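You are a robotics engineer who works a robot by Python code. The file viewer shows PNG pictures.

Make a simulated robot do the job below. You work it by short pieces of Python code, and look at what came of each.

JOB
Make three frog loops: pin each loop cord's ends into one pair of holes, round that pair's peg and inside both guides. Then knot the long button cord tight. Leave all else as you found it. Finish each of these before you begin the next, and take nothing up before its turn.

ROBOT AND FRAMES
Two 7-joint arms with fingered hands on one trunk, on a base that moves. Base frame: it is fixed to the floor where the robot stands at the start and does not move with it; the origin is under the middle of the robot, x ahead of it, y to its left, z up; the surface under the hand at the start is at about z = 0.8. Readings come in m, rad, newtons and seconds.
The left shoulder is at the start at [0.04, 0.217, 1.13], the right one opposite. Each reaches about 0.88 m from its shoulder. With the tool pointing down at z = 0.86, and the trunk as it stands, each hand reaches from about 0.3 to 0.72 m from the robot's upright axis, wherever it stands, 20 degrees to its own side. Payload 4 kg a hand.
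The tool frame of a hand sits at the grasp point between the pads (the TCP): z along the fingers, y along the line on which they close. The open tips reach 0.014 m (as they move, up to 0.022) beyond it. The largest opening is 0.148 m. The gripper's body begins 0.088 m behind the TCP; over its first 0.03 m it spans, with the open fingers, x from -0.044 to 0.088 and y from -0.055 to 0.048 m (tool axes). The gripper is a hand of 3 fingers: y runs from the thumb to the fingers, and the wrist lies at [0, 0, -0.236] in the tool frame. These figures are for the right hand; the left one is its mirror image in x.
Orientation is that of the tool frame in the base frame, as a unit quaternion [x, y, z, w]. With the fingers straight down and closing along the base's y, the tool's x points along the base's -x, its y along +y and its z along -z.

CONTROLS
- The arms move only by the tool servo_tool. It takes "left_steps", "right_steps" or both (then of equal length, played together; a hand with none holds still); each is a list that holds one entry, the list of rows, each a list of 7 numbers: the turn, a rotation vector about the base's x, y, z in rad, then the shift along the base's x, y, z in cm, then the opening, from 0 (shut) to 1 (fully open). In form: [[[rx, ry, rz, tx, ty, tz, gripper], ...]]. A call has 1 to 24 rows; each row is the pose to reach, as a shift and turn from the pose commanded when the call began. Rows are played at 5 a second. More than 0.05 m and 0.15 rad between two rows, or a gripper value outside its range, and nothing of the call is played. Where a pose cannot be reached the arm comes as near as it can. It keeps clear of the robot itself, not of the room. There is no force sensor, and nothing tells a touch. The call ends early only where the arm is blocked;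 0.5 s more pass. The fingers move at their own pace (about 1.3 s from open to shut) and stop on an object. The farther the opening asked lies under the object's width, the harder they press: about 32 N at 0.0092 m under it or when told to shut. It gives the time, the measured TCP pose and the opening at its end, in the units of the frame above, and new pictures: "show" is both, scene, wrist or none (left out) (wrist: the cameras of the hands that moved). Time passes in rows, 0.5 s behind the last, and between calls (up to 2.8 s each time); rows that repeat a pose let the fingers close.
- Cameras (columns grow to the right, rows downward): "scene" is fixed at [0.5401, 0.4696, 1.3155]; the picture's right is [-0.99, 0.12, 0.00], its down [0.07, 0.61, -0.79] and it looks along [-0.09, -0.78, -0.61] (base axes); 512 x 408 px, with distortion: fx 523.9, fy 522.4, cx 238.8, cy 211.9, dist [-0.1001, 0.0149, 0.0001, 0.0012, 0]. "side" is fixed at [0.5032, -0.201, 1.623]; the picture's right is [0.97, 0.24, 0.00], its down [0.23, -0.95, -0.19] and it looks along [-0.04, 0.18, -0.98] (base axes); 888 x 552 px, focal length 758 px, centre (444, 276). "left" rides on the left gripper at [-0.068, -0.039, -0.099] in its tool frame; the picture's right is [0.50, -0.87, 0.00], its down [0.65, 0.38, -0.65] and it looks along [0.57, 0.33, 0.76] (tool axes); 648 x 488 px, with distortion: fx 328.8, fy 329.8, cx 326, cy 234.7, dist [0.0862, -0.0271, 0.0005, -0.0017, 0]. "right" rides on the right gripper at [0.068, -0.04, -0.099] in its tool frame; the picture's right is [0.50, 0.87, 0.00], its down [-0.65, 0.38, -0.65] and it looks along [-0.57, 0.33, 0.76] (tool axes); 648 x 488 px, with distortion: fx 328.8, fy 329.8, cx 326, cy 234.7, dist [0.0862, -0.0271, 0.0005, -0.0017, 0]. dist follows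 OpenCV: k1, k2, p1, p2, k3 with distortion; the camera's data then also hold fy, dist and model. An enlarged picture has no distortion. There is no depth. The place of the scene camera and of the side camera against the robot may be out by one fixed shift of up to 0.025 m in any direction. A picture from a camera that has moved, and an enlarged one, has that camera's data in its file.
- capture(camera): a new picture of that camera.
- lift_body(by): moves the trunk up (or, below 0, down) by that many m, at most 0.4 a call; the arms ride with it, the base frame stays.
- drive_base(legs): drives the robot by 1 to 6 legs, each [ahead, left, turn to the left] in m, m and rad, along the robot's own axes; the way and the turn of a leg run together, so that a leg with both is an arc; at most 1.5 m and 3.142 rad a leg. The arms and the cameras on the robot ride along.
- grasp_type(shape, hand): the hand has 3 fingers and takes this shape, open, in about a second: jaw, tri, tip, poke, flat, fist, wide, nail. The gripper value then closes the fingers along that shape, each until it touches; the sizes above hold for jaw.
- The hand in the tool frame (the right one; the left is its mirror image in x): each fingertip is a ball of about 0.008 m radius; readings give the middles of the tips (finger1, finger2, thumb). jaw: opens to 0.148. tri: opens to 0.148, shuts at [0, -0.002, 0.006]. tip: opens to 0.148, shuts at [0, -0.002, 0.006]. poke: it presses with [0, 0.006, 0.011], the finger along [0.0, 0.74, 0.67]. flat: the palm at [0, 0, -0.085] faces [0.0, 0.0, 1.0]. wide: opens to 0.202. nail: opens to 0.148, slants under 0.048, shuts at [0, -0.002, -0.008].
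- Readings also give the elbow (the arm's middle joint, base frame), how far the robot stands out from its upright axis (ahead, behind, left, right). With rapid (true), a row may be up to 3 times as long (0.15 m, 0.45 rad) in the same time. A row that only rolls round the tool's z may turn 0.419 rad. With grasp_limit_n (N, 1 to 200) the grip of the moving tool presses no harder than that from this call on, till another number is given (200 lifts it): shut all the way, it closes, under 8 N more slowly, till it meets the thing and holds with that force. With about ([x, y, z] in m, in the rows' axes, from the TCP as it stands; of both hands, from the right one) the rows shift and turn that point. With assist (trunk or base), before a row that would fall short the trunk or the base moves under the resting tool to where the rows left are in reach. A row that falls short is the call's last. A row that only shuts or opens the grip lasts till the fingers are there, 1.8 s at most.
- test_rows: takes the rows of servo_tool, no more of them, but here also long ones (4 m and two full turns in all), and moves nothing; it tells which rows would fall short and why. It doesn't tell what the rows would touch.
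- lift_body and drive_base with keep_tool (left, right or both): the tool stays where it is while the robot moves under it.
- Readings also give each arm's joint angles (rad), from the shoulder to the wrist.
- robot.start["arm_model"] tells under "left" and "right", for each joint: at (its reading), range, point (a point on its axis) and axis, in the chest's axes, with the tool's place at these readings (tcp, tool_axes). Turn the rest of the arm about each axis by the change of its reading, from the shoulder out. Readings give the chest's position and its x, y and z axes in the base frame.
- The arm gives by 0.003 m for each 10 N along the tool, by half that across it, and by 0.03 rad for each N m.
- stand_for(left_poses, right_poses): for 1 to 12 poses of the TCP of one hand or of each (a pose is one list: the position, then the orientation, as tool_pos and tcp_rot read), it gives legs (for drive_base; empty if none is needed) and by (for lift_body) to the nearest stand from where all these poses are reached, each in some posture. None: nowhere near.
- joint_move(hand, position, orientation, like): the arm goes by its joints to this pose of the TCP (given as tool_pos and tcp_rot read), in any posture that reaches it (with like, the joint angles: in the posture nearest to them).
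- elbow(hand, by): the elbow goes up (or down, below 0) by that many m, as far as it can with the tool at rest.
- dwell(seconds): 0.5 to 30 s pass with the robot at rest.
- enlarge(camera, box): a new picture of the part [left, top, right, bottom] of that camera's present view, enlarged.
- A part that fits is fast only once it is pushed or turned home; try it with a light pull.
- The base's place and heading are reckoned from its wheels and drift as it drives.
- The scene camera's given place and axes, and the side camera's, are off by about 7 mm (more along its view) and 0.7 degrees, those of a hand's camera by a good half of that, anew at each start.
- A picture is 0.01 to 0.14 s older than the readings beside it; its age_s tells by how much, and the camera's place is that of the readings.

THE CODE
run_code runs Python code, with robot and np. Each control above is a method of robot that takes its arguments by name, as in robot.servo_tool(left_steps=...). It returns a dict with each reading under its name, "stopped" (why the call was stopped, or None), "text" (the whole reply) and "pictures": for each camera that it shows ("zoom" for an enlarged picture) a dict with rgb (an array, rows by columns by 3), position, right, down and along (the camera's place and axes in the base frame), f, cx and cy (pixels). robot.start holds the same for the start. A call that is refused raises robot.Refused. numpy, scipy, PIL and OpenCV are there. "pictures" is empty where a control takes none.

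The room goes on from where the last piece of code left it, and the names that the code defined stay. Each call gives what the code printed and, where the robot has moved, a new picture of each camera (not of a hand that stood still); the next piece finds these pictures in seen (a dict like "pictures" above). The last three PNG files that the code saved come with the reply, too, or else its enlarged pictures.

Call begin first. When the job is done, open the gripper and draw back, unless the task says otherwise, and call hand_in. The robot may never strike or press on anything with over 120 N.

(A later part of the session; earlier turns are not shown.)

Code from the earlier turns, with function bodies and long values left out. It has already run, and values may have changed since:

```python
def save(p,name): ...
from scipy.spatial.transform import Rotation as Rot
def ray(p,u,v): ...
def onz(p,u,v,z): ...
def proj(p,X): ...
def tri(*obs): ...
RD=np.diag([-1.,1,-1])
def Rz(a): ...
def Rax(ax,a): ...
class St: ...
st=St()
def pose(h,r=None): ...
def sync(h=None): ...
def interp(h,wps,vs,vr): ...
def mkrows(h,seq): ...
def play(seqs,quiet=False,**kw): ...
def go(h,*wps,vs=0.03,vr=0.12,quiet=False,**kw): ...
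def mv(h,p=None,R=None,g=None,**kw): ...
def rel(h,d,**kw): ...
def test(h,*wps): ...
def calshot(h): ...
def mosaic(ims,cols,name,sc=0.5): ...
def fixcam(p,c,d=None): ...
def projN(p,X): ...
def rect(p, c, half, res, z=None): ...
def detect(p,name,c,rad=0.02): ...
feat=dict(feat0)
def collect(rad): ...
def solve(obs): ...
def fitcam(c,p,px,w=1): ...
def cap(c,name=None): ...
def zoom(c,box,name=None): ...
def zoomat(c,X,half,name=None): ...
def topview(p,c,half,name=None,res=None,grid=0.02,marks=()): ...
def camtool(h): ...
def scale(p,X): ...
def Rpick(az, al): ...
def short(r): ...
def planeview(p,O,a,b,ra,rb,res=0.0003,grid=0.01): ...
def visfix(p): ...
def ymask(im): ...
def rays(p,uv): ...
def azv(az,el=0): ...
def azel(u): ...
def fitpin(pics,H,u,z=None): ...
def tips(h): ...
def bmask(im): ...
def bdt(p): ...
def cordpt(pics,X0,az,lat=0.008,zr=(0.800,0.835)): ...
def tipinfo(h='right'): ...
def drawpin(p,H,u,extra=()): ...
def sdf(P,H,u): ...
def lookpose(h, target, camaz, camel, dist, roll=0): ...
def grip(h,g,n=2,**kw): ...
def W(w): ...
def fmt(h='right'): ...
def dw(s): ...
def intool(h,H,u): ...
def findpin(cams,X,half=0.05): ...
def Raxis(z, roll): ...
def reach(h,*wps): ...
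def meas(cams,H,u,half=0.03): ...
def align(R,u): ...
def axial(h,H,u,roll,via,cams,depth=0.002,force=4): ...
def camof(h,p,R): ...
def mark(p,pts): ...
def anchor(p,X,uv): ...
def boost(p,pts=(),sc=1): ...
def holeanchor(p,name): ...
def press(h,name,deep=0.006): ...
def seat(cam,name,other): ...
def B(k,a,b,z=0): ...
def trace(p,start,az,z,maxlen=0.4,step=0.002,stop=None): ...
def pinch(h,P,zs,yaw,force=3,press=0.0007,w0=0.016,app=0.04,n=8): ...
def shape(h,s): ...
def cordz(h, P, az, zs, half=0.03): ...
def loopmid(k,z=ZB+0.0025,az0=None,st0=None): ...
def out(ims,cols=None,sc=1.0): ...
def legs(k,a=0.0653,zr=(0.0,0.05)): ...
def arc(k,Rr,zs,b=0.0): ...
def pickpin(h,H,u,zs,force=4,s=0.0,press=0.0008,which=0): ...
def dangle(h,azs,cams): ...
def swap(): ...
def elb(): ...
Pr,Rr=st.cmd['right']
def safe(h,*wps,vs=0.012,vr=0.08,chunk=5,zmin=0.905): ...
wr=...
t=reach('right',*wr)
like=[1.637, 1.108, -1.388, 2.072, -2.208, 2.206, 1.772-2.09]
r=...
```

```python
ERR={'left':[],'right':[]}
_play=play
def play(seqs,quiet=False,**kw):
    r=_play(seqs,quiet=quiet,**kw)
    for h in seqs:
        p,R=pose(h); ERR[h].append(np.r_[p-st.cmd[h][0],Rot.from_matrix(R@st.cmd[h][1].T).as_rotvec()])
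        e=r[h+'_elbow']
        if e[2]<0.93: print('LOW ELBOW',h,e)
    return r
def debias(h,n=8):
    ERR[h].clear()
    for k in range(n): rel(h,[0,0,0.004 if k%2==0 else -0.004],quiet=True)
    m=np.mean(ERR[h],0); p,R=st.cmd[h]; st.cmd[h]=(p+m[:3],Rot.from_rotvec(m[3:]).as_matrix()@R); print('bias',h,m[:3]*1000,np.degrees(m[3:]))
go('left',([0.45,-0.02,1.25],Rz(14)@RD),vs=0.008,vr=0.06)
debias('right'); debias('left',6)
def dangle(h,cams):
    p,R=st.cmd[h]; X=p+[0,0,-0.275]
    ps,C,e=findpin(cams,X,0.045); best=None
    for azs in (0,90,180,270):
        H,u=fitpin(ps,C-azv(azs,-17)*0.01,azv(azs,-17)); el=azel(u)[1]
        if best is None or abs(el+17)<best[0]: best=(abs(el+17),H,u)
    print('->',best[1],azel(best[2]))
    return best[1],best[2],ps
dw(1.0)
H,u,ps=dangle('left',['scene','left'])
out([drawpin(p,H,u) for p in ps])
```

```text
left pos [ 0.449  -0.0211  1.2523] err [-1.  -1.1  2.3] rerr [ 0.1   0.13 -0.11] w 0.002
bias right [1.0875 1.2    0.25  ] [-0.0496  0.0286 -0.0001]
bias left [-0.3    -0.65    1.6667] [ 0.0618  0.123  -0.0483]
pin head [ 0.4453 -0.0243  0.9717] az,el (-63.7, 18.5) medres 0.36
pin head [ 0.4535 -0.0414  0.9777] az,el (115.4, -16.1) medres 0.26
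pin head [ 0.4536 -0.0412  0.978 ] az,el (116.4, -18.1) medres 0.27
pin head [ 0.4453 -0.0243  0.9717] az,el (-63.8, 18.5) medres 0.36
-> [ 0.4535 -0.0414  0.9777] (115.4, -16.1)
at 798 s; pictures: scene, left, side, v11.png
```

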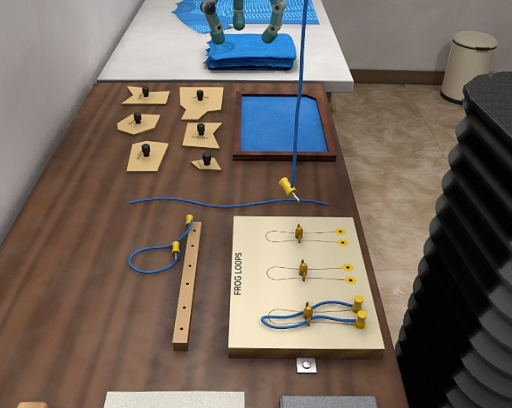

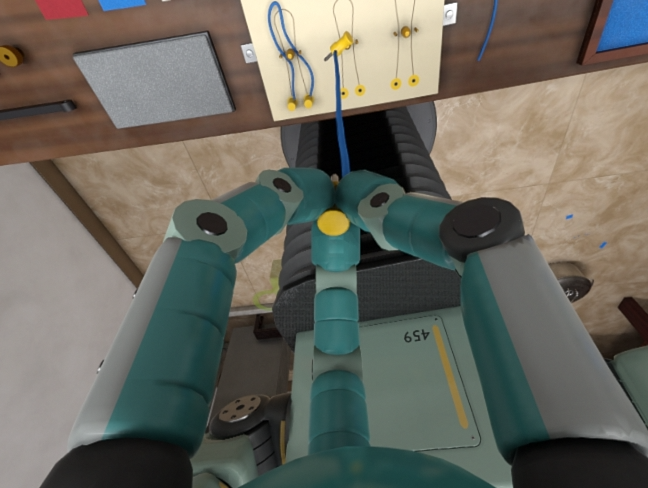

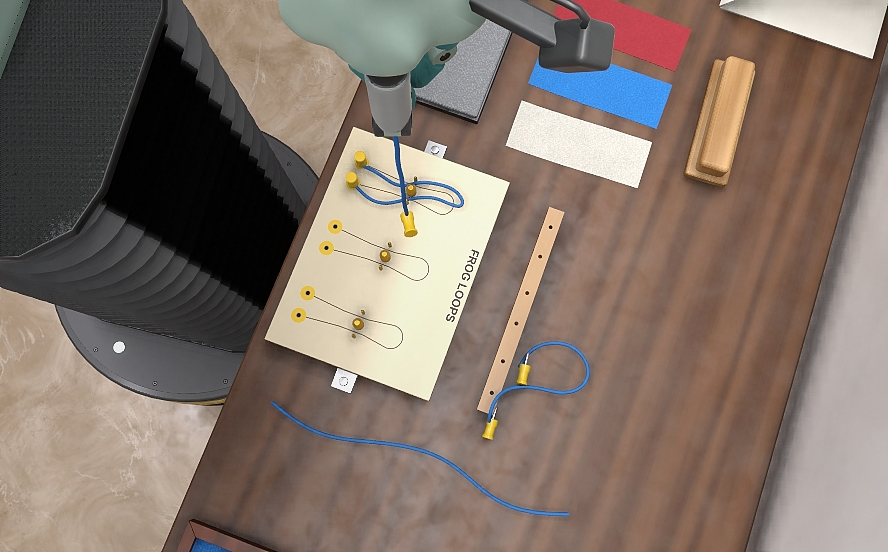

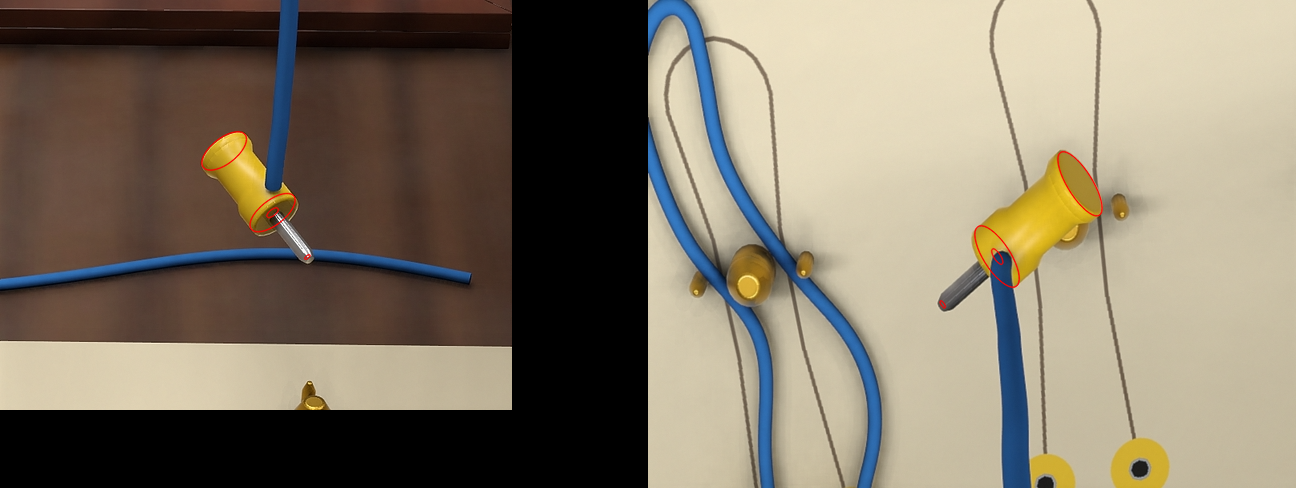

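```python
import inspect
H,u=axial('right',H,u,60,[0.47,-0.27,1.02],['right','left','scene']); print(elb())
```

```text
ok
pin head [ 0.4534 -0.0406  0.9782] az,el (115.3, -16.8) medres 0.56
pin head [ 0.4528 -0.041   0.9772] az,el (114.7, -17.1) medres 0.39
(array([ 0.5,  1.2, 22.2]), array([ 0.011, -0.006,  1.   ]))
pin head [ 0.4528 -0.0417  0.9771] az,el (115.5, -18.1) medres 0.61
[ 0.1  0.4 -2.6] [0.008 0.02  1.   ]
r [10.9 10.7  9.1] z [5.3 6.  6.6] w 3.7
{'left': [0.2686, 0.1988, 1.4668], 'right': [0.3131, -0.3991, 1.0157]}
at 808 s; pictures: scene, right, side, b.png
```

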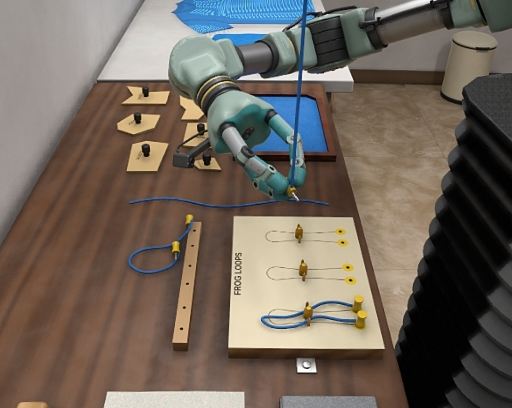

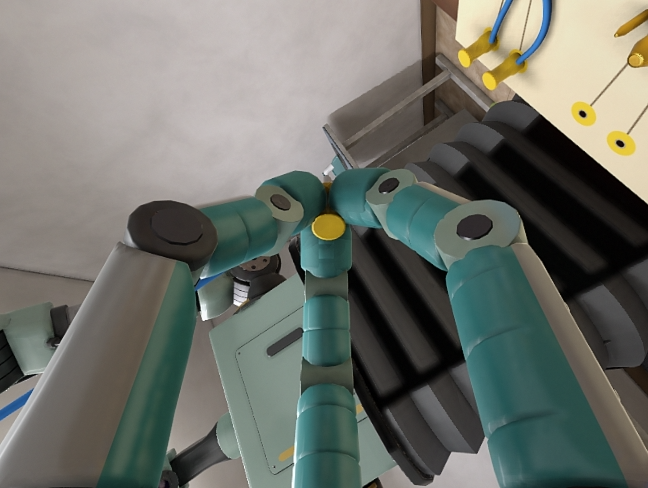

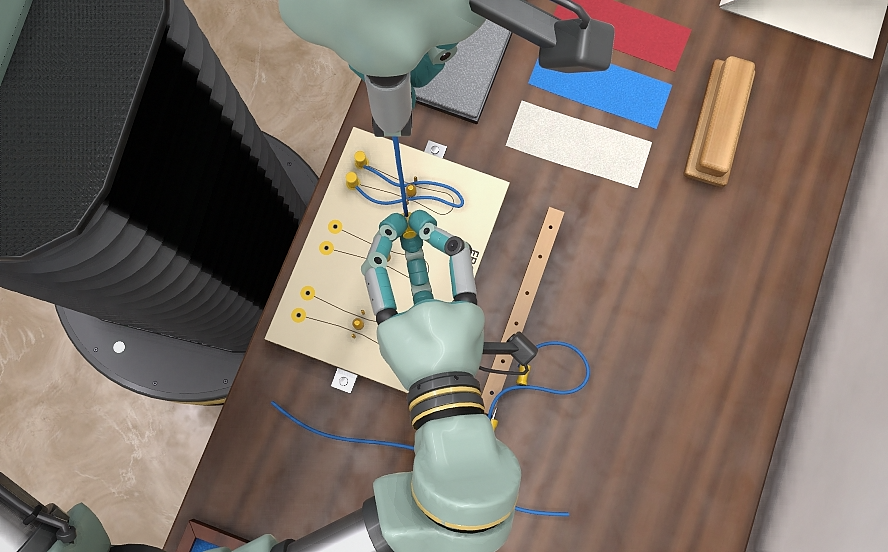

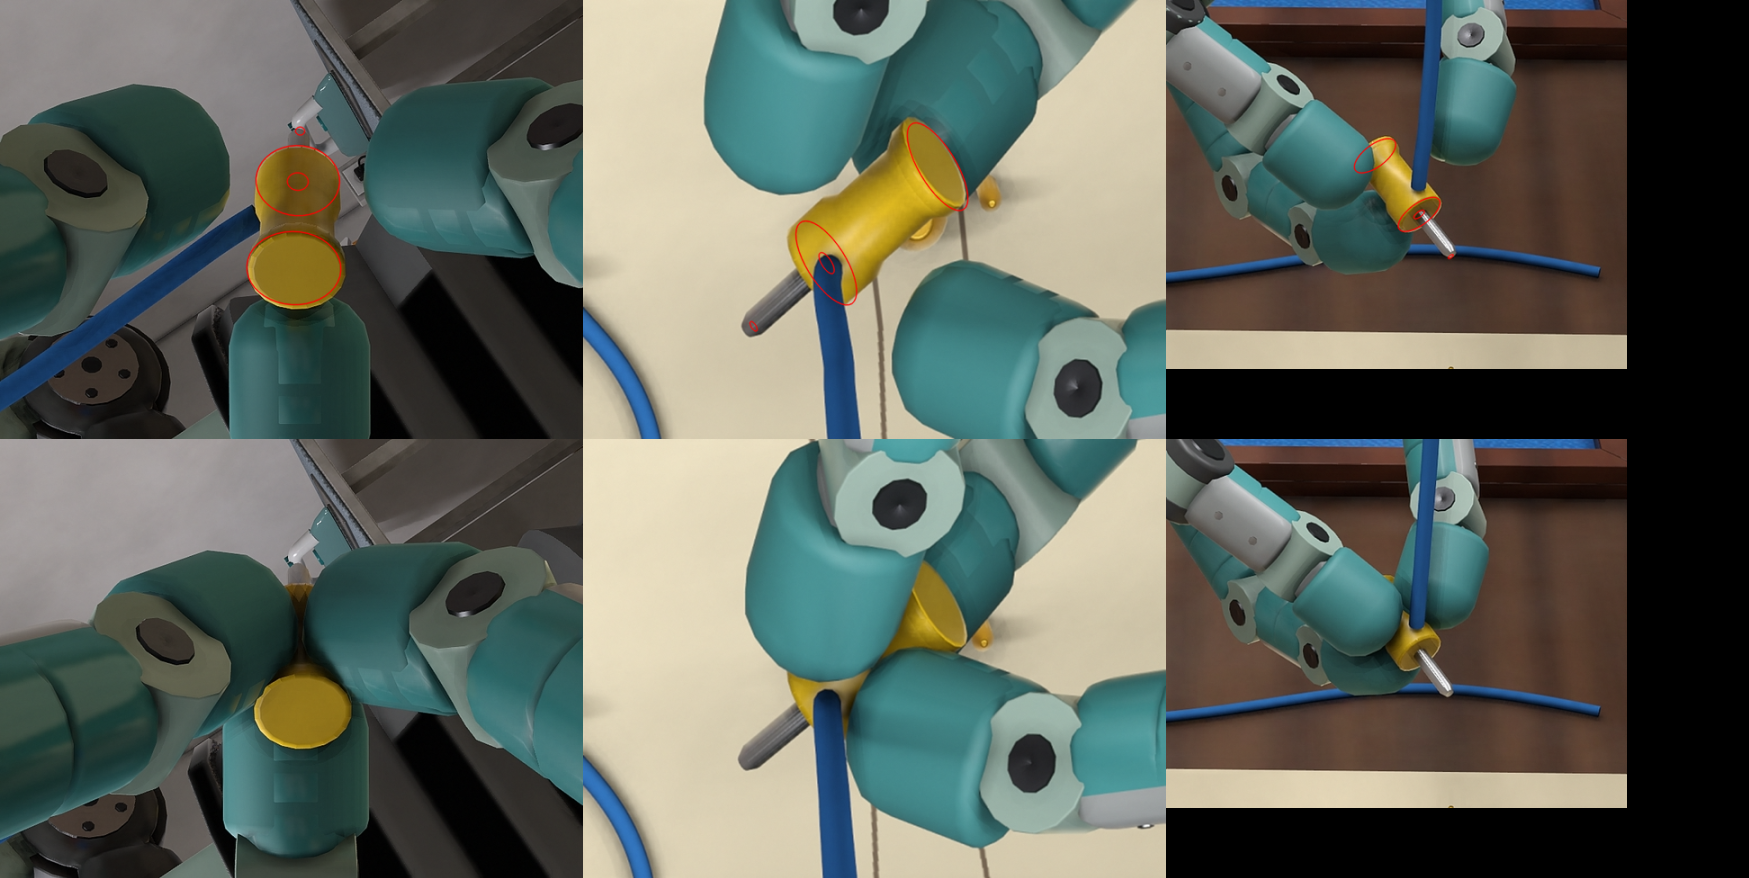

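```python
def go2(L,Rr,vs=0.015,vr=0.1,quiet=True,**kw):
    # one waypoint for each hand, reached together
    n=max(len(interp('left',[L],vs,vr)),len(interp('right',[Rr],vs,vr))); seqs={}
    for h,w in (('left',L),('right',Rr)):
        p,R=st.cmd[h]; g=st.g[h]; p1=p if w[0] is None else np.array(w[0],float); R1=R if w[1] is None else w[1]; g1=g if len(w)<3 or w[2] is None else w[2]
        rv=Rot.from_matrix(R1@R.T).as_rotvec()
        seqs[h]=[(p+(p1-p)*t,Rot.from_rotvec(rv*t).as_matrix()@R,g+(g1-g)*t) for t in np.arange(1,n+1)/n]
    return play(seqs,quiet=quiet,**kw)
X=feat['h3']
print(reach('left',([0.45,0.0,1.14],Rz(40)@RD),([0.41,0.02,1.02],Rz(100)@RD),([X[0],X[1],0.92],None),([X[0],X[1],0.84],None)))
print(reach('right',([0.45,-0.10,0.975],None),([0.44,-0.16,0.95],Raxis(azv(100,-22),60)),([X[0]+0.065,X[1]-0.175,0.915],None)))
go2(([0.45,0.0,1.14],Rz(40)@RD),([0.45,-0.10,0.975],None))
go2(([0.41,0.02,1.02],Rz(100)@RD),([0.44,-0.16,0.95],Raxis(azv(100,-22),60)))
go2(([X[0],X[1],0.92],None),([X[0]+0.065,X[1]-0.175,0.915],None))
mv('left',[X[0],X[1],0.866],vs=0.01,quiet=True); print(fmt('left'),fmt('right'),elb())
a=zoomat('left',X+[0,0,0.008],0.025); b=zoomat('right',X+[0,0,0.012],0.03); c=zoomat('scene',X+[0,0,0.012],0.04)
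T0=np.array([X[0],X[1],0.866-0.0325])
for p in (a,b,c): print(projN(p,X)[0],projN(p,T0)[0],detect(p,'h3',X,0.014))
out([boost(a,[X,T0]),boost(b,[X,T0]),boost(c,[X,T0])],3,1)
```

```text
ok
ok
r [ 9.6 10.9  7.6] z [5.2 4.8 6. ] w 1.7 r [10.9 10.7  9.1] z [5.3 6.  6.6] w 3.0 {'left': [0.3783, 0.1675, 1.3129], 'right': [0.1978, -0.5128, 1.0283]}
[323.185  203.4428] [324.7371 255.7476] (array([332.678 , 202.3491]), np.float64(194.4))
[403.1641 179.975 ] [332.2637 233.8732] None
[243.5082 243.7905] [250.45   205.4737] (array([244.5423, 244.2873]), np.float64(209.68))
at 817 s; pictures: scene, right, left, side, v12.png
```

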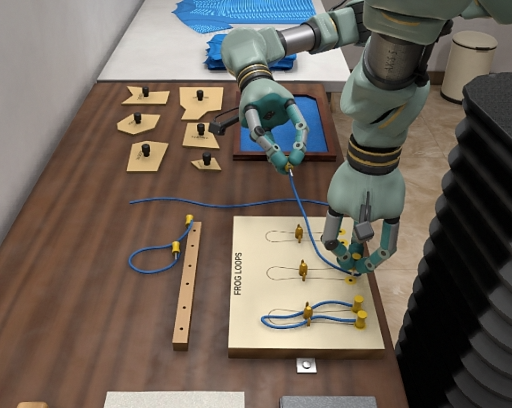

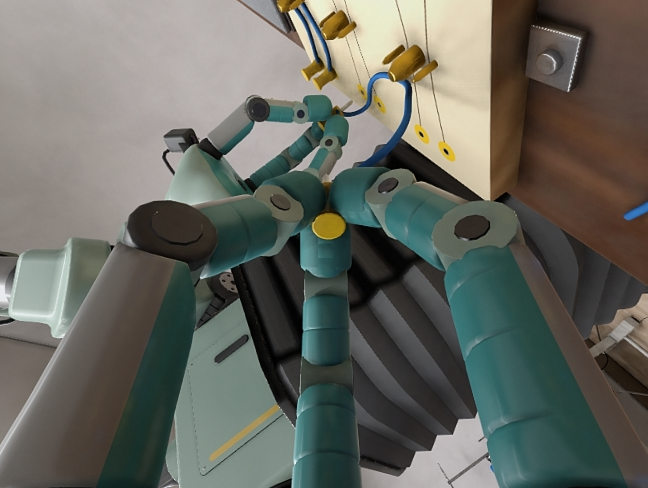

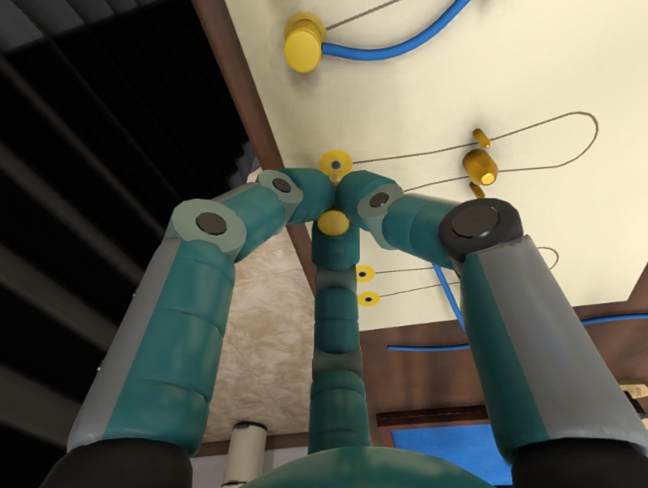

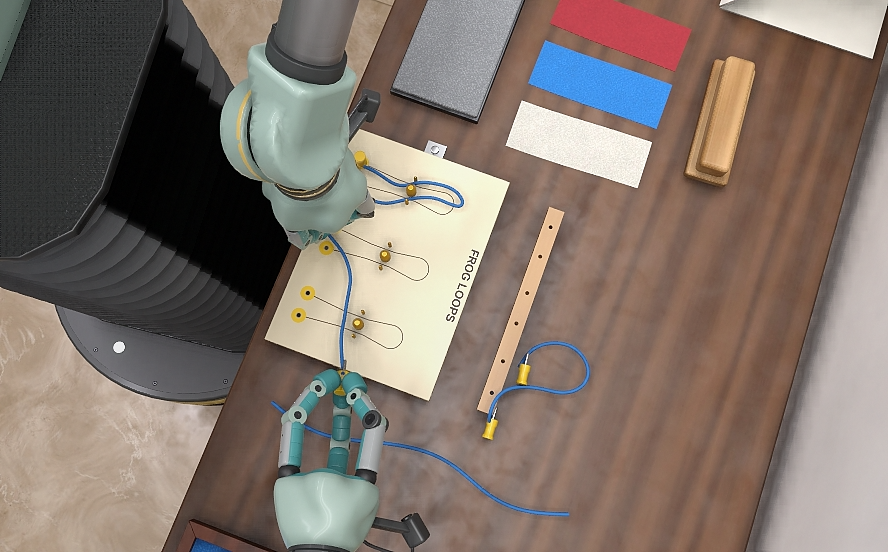

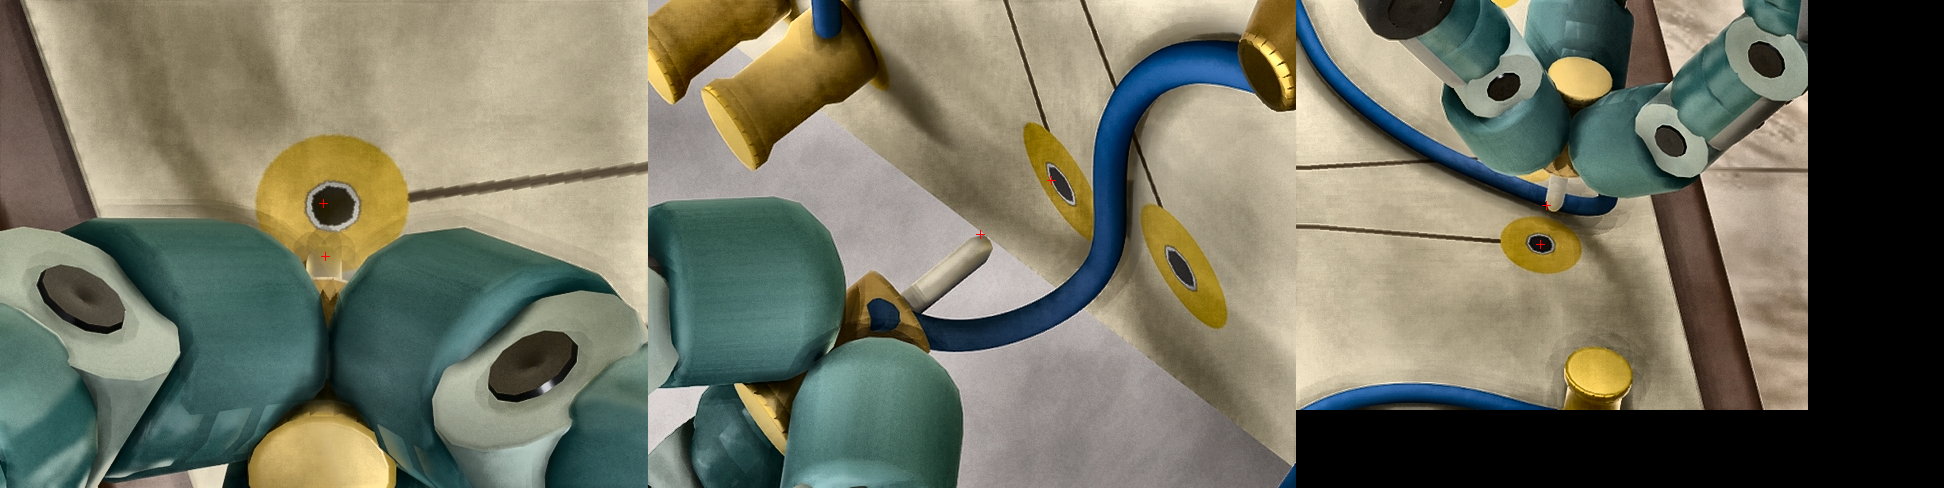

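```python
mv('right',[X[0]+0.105,X[1]-0.195,0.925],Raxis(azv(108,-22),60),vs=0.01,quiet=True)
def look3(name,h,cams=('left','right','scene'),dz=0.0325):
    X=feat[name]; T0=st.cmd[h][0]+st.cmd[h][1][:,2]*dz
    ps=[zoomat(c,X+[0,0,0.008],0.025 if c!='scene' else 0.035) for c in cams]
    for p in ps: print(projN(p,X)[0],projN(p,T0)[0],detect(p,name,X,0.014))
    out([boost(p,[X,T0]) for p in ps],3,1); return ps
ps=look3('h3','left')
```

```text
[324.7442 204.5969] [326.1526 256.8958] (array([335.6692, 202.3394]), np.float64(191.4))
[387.029  190.6897] [302.006  254.9674] (array([395.2661, 206.7665]), np.float64(212.56))
[249.9656 234.1712] [257.9915 189.8703] (array([250.9719, 234.835 ]), np.float64(209.68))
at 819 s; pictures: scene, right, side, v13.png
```

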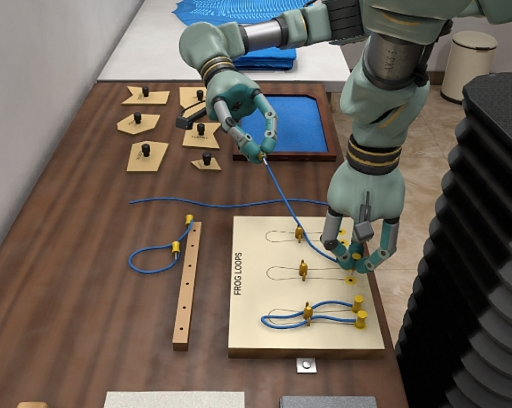

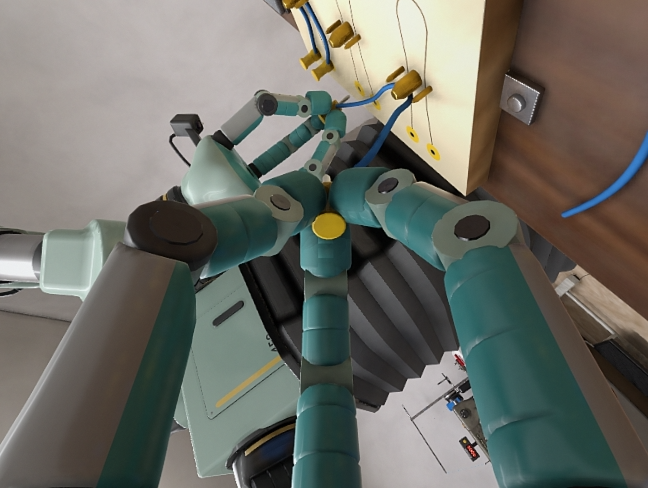

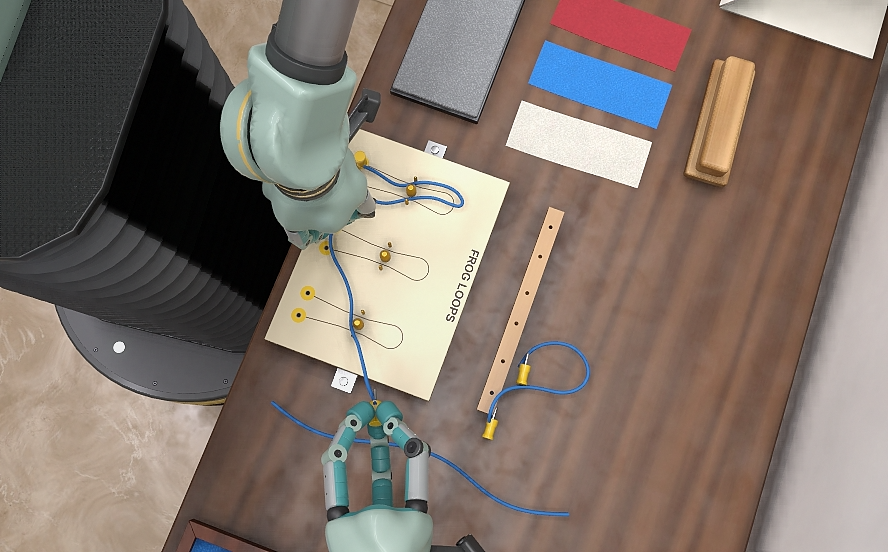

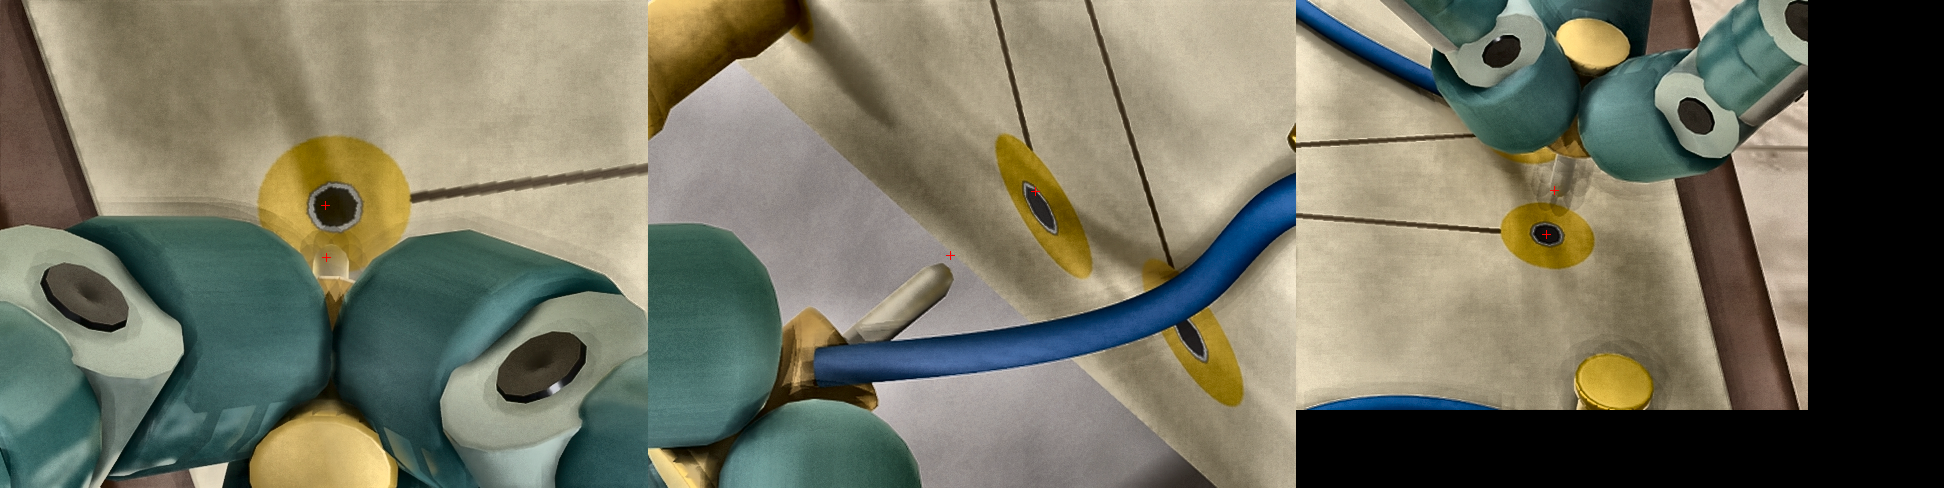

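```python
a=anchor(ps[0],X,(335.5,206)); b=anchor(ps[1],X,(392,208)); c=anchor(ps[2],X,(251,235))
T,e=tri((a,331,252),(b,299,269)); print((T-X)*1000,e)
T2,e=tri((c,265,203),(b,299,269)); print((T2-X)*1000,e)
d=X+[0,0,0.002]-T; rel('left',d,vs=0.003,quiet=True); print(st.cmd['left'][0])
ps=look3('h3','left')
```

```text
[-0.1691  1.1917 11.0373] [0.00017034385952959826, 0.00017034385952949556]
[-0.6188  2.4571 10.4214] [0.00029716837266877783, 0.00029716837266894805]
[ 0.3555 -0.0163  0.857 ]
[322.7791 202.3925] [328.1969 219.4388] None
[385.5777 194.8786] [377.66   208.1591] None
[249.9656 234.1712] [248.4226 222.4245] (array([250.993 , 235.3484]), np.float64(208.76))
at 820 s; pictures: scene, left, side, v14.png
```

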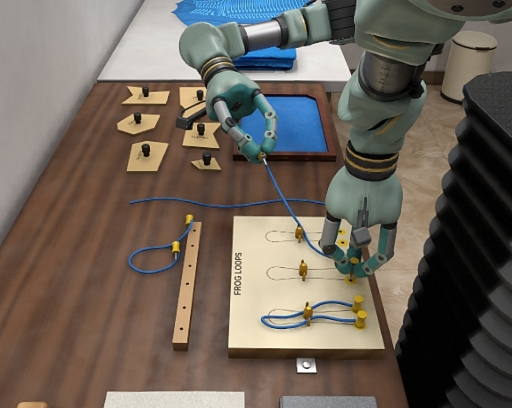

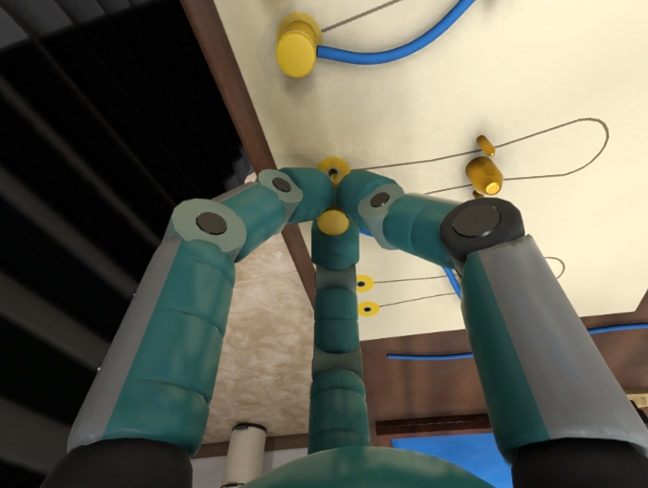

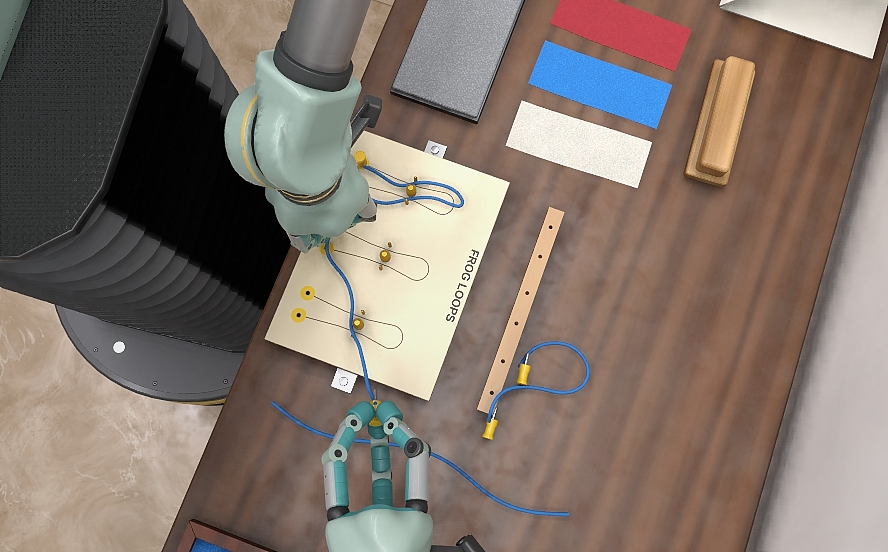

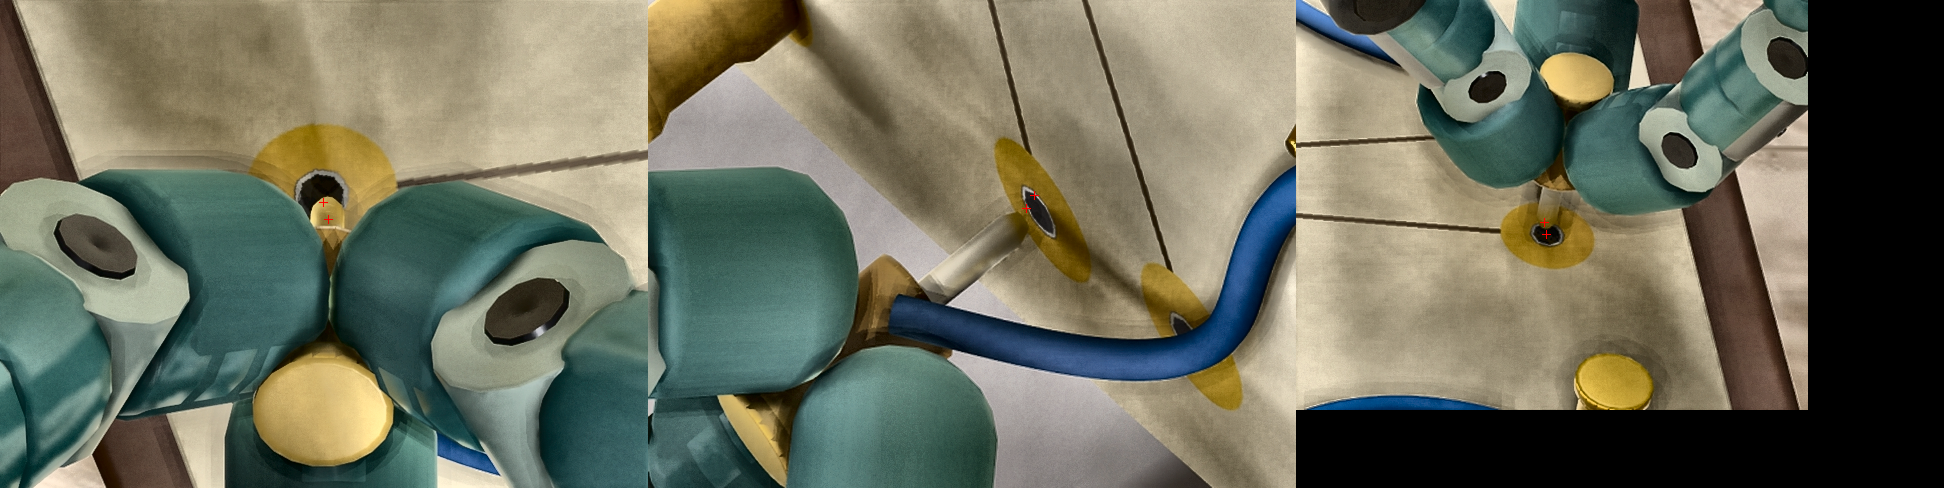

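```python
p=st.cmd['left'][0]
mv('left',[p[0]-0.0003,p[1],0.848],vs=0.002,quiet=True); a=zoomat('right',X+[0,0,0.008],0.025)
mv('left',[p[0]-0.0003,p[1],0.839],vs=0.002); print(fmt('left')); b=zoomat('right',X+[0,0,0.008],0.025)
out([a,b],2,1)
```

```text
left pos [ 0.3555 -0.0165  0.8408] err [ 0.2677 -0.1678  1.8   ] rerr [ 0.32  0.03 -0.18] w 0.0023
r [9.3 9.4 8.2] z [6.4 6.4 6.5] w 2.3
at 823 s; pictures: scene, left, side, v15.png
```

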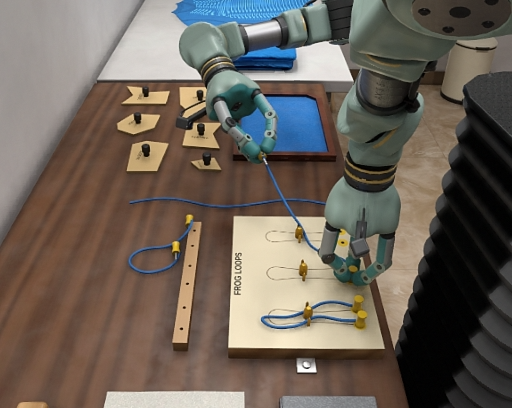

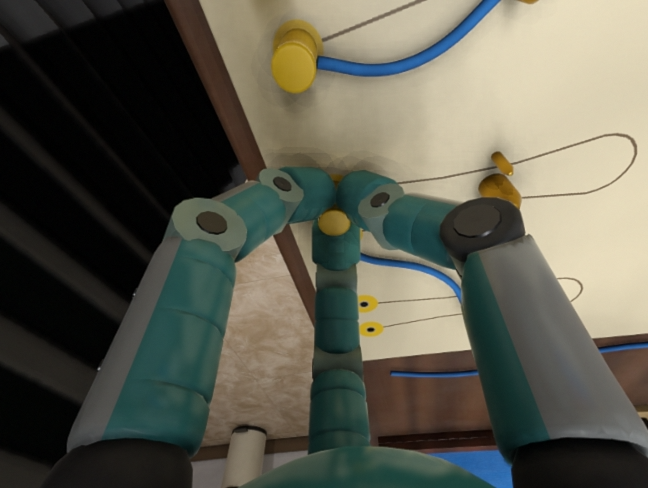

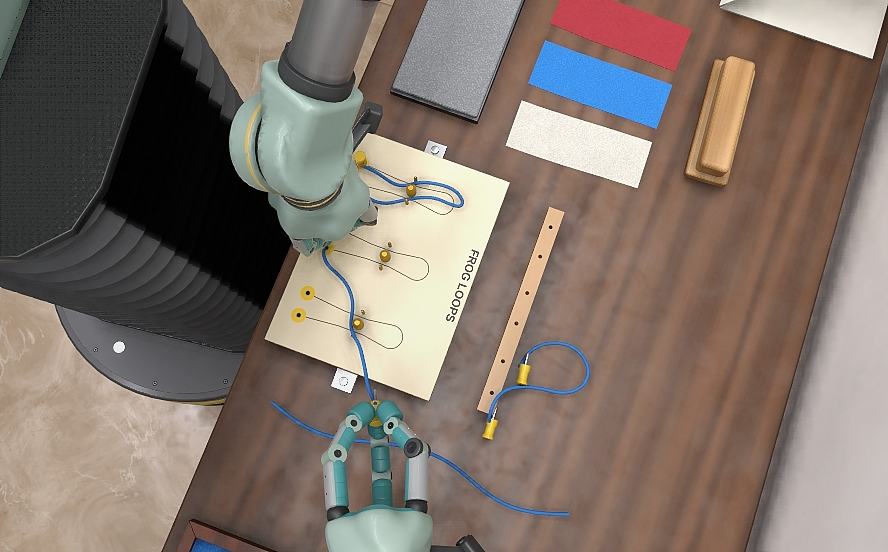

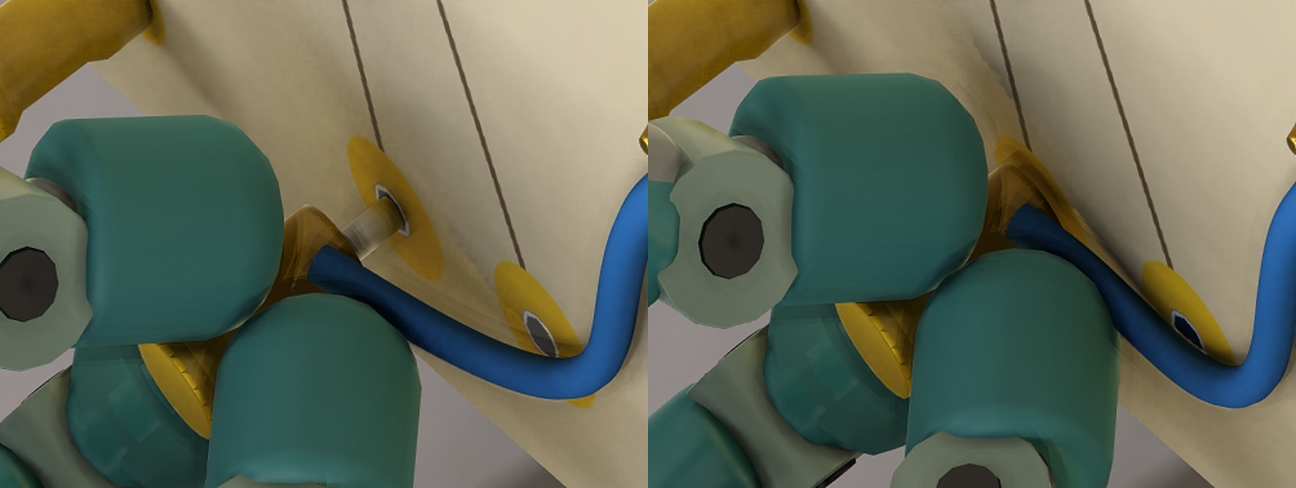

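```python
grip('left',W(0.024),n=4); rel('left',[0,0,0.036],vs=0.006,quiet=True)
a=seat('right','h3','h5')
press('left','h3')
b=seat('right','h3','h5')
X4=feat['h4']
print(reach('left',([0.38,0.05,0.95],Rz(60)@RD),([X4[0]+0.10,X4[1]+0.16,0.93],Raxis(azv(-120,-22),-60))))
out([a,b],2,1)
```

```text
left pos [ 0.3552 -0.0163  0.8564] err [-0.1631 -1.1595  5.4   ] rerr [ 0.01 -0.16 -0.18] w 0.0
r [8.  6.7 6. ] z [6.1 4.7 7.3] w 0.0
ok
at 834 s; pictures: scene, left, side, v16.png
```

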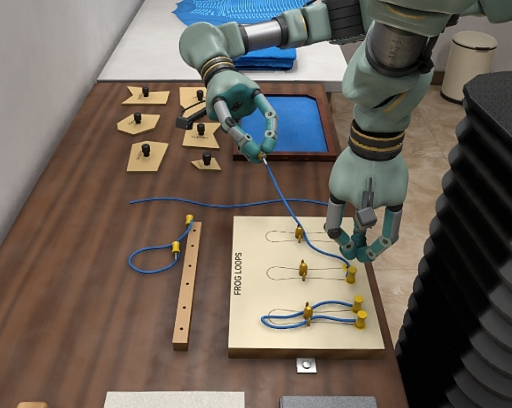

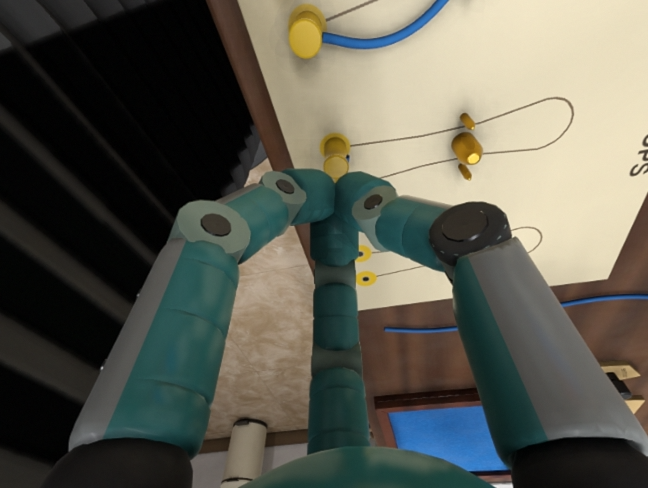

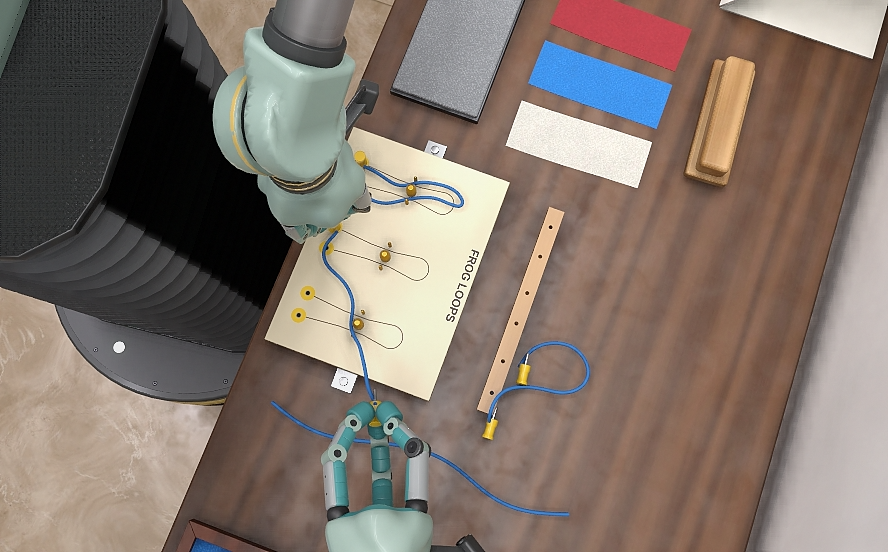

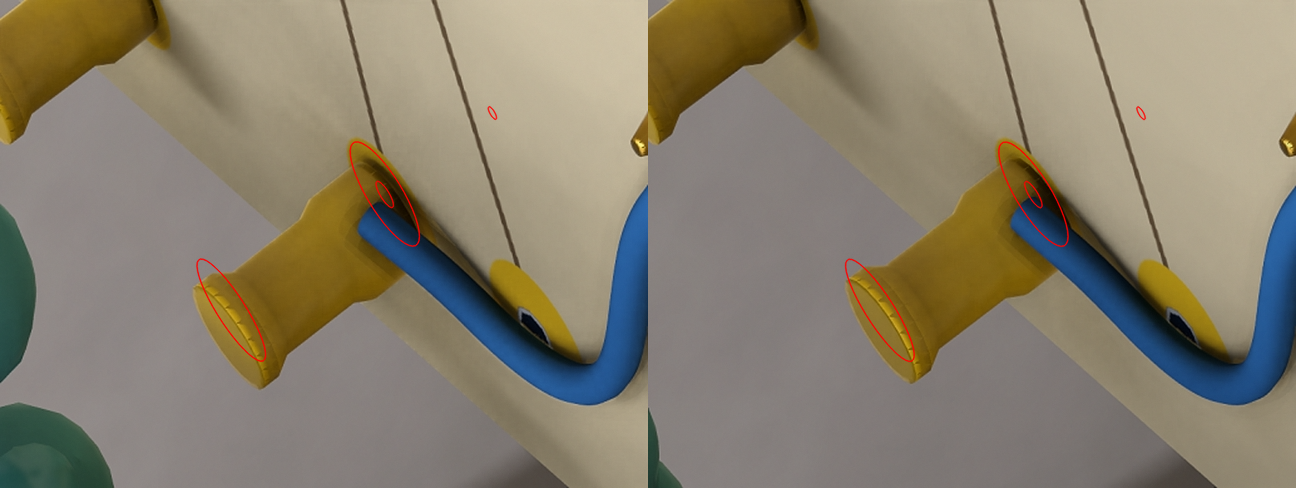

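```python
mv('left',[X[0],X[1],0.92],quiet=True)
go('left',([0.38,0.06,0.96],Rz(60)@RD),([X4[0]+0.09,X4[1]+0.20,0.95],Raxis(azv(-120,-22),-60)),quiet=True)
print(reach('right',([0.45,-0.17,0.975],Rz(120)@RD),([0.52,-0.09,0.975],Rz(90)@RD),([0.565,-0.055,0.91],Rz(50)@RD),(B(2,0.16,-0.03,0.07),Rz(10)@RD),(B(2,0.05,-0.03,0.065),Rz(-7)@RD)))
go('right',([0.45,-0.17,0.975],Rz(120)@RD),([0.52,-0.09,0.975],Rz(90)@RD),([0.565,-0.055,0.91],Rz(50)@RD),vs=0.015,quiet=True)
a=zoomat('scene',B(2,0.08,0,0.03),0.13)
go('right',(B(2,0.16,-0.03,0.07),Rz(10)@RD),(B(2,0.05,-0.03,0.065),Rz(-7)@RD),vs=0.015,quiet=True)
b=zoomat('scene',B(2,0.08,0,0.03),0.13)
print(fmt('right'),elb()); out([a,b],2,1)
```

```text
ok
r [9.9 9.8 8.6] z [5.5 6.4 6.2] w 3.4 {'left': [0.3119, 0.4597, 1.1471], 'right': [0.3691, -0.3405, 1.0778]}
at 849 s; pictures: scene, right, left, side, v17.png
```

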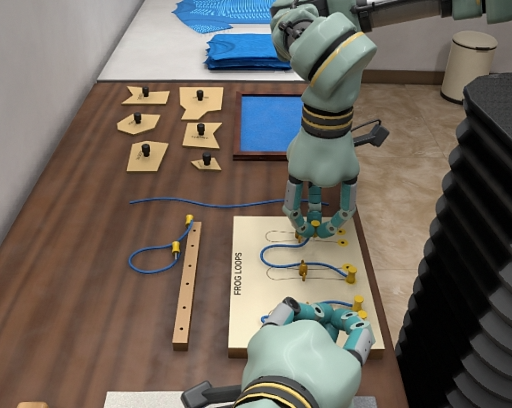

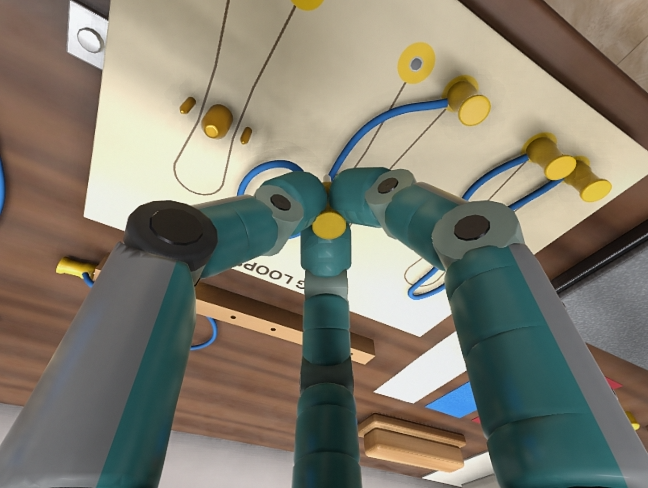

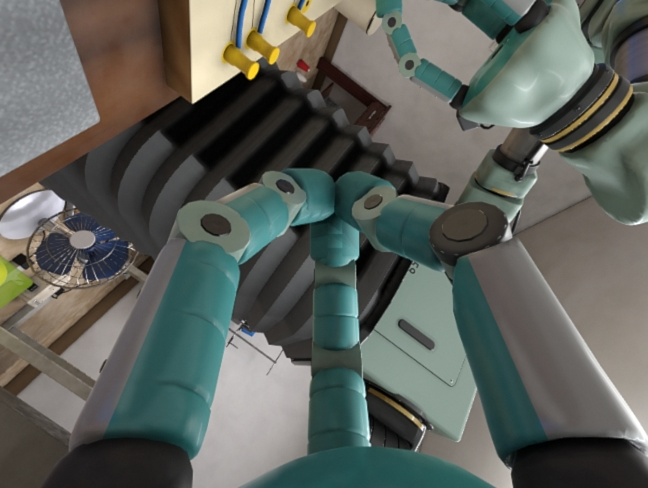

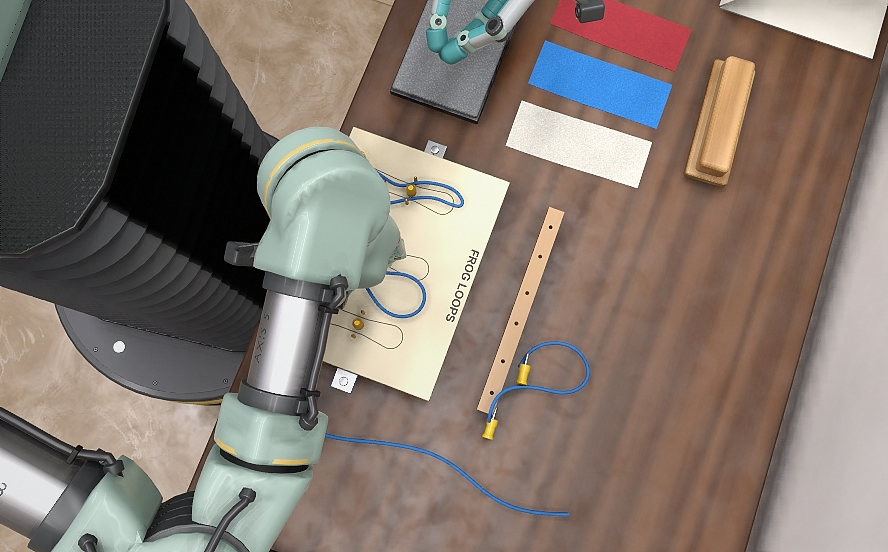

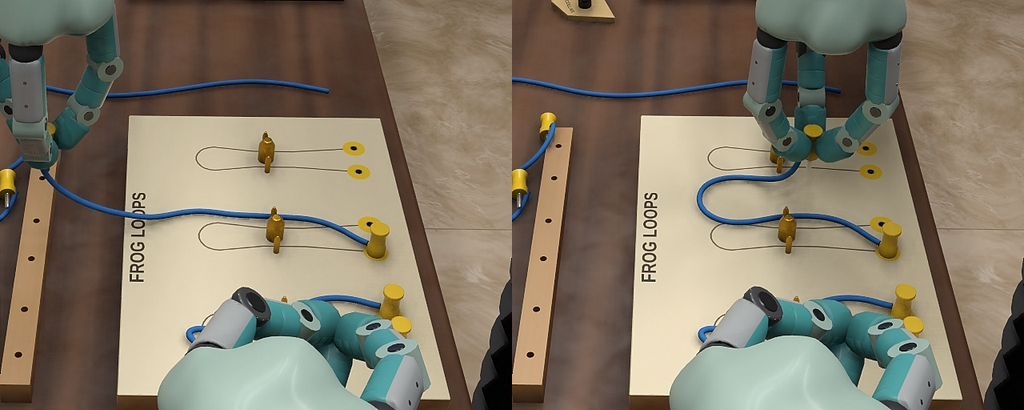

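```python
X=feat['h4']
go('right',([X[0]+0.005,X[1]-0.008,0.88],None),([X[0],X[1],0.864],None),vs=0.01,quiet=True)
mv('left',[X[0]+0.10,X[1]+0.16,0.92],vs=0.015,quiet=True)
ps=look3('h4','right',cams=('right','left','scene'))
```

```text
[322.6124 203.0557] [322.6808 245.382 ] None
[258.0938 193.9546] [328.4321 246.5593] None
[248.3288 239.9552] [254.6555 203.3759] None
at 854 s; pictures: scene, right, left, side, v18.png
```

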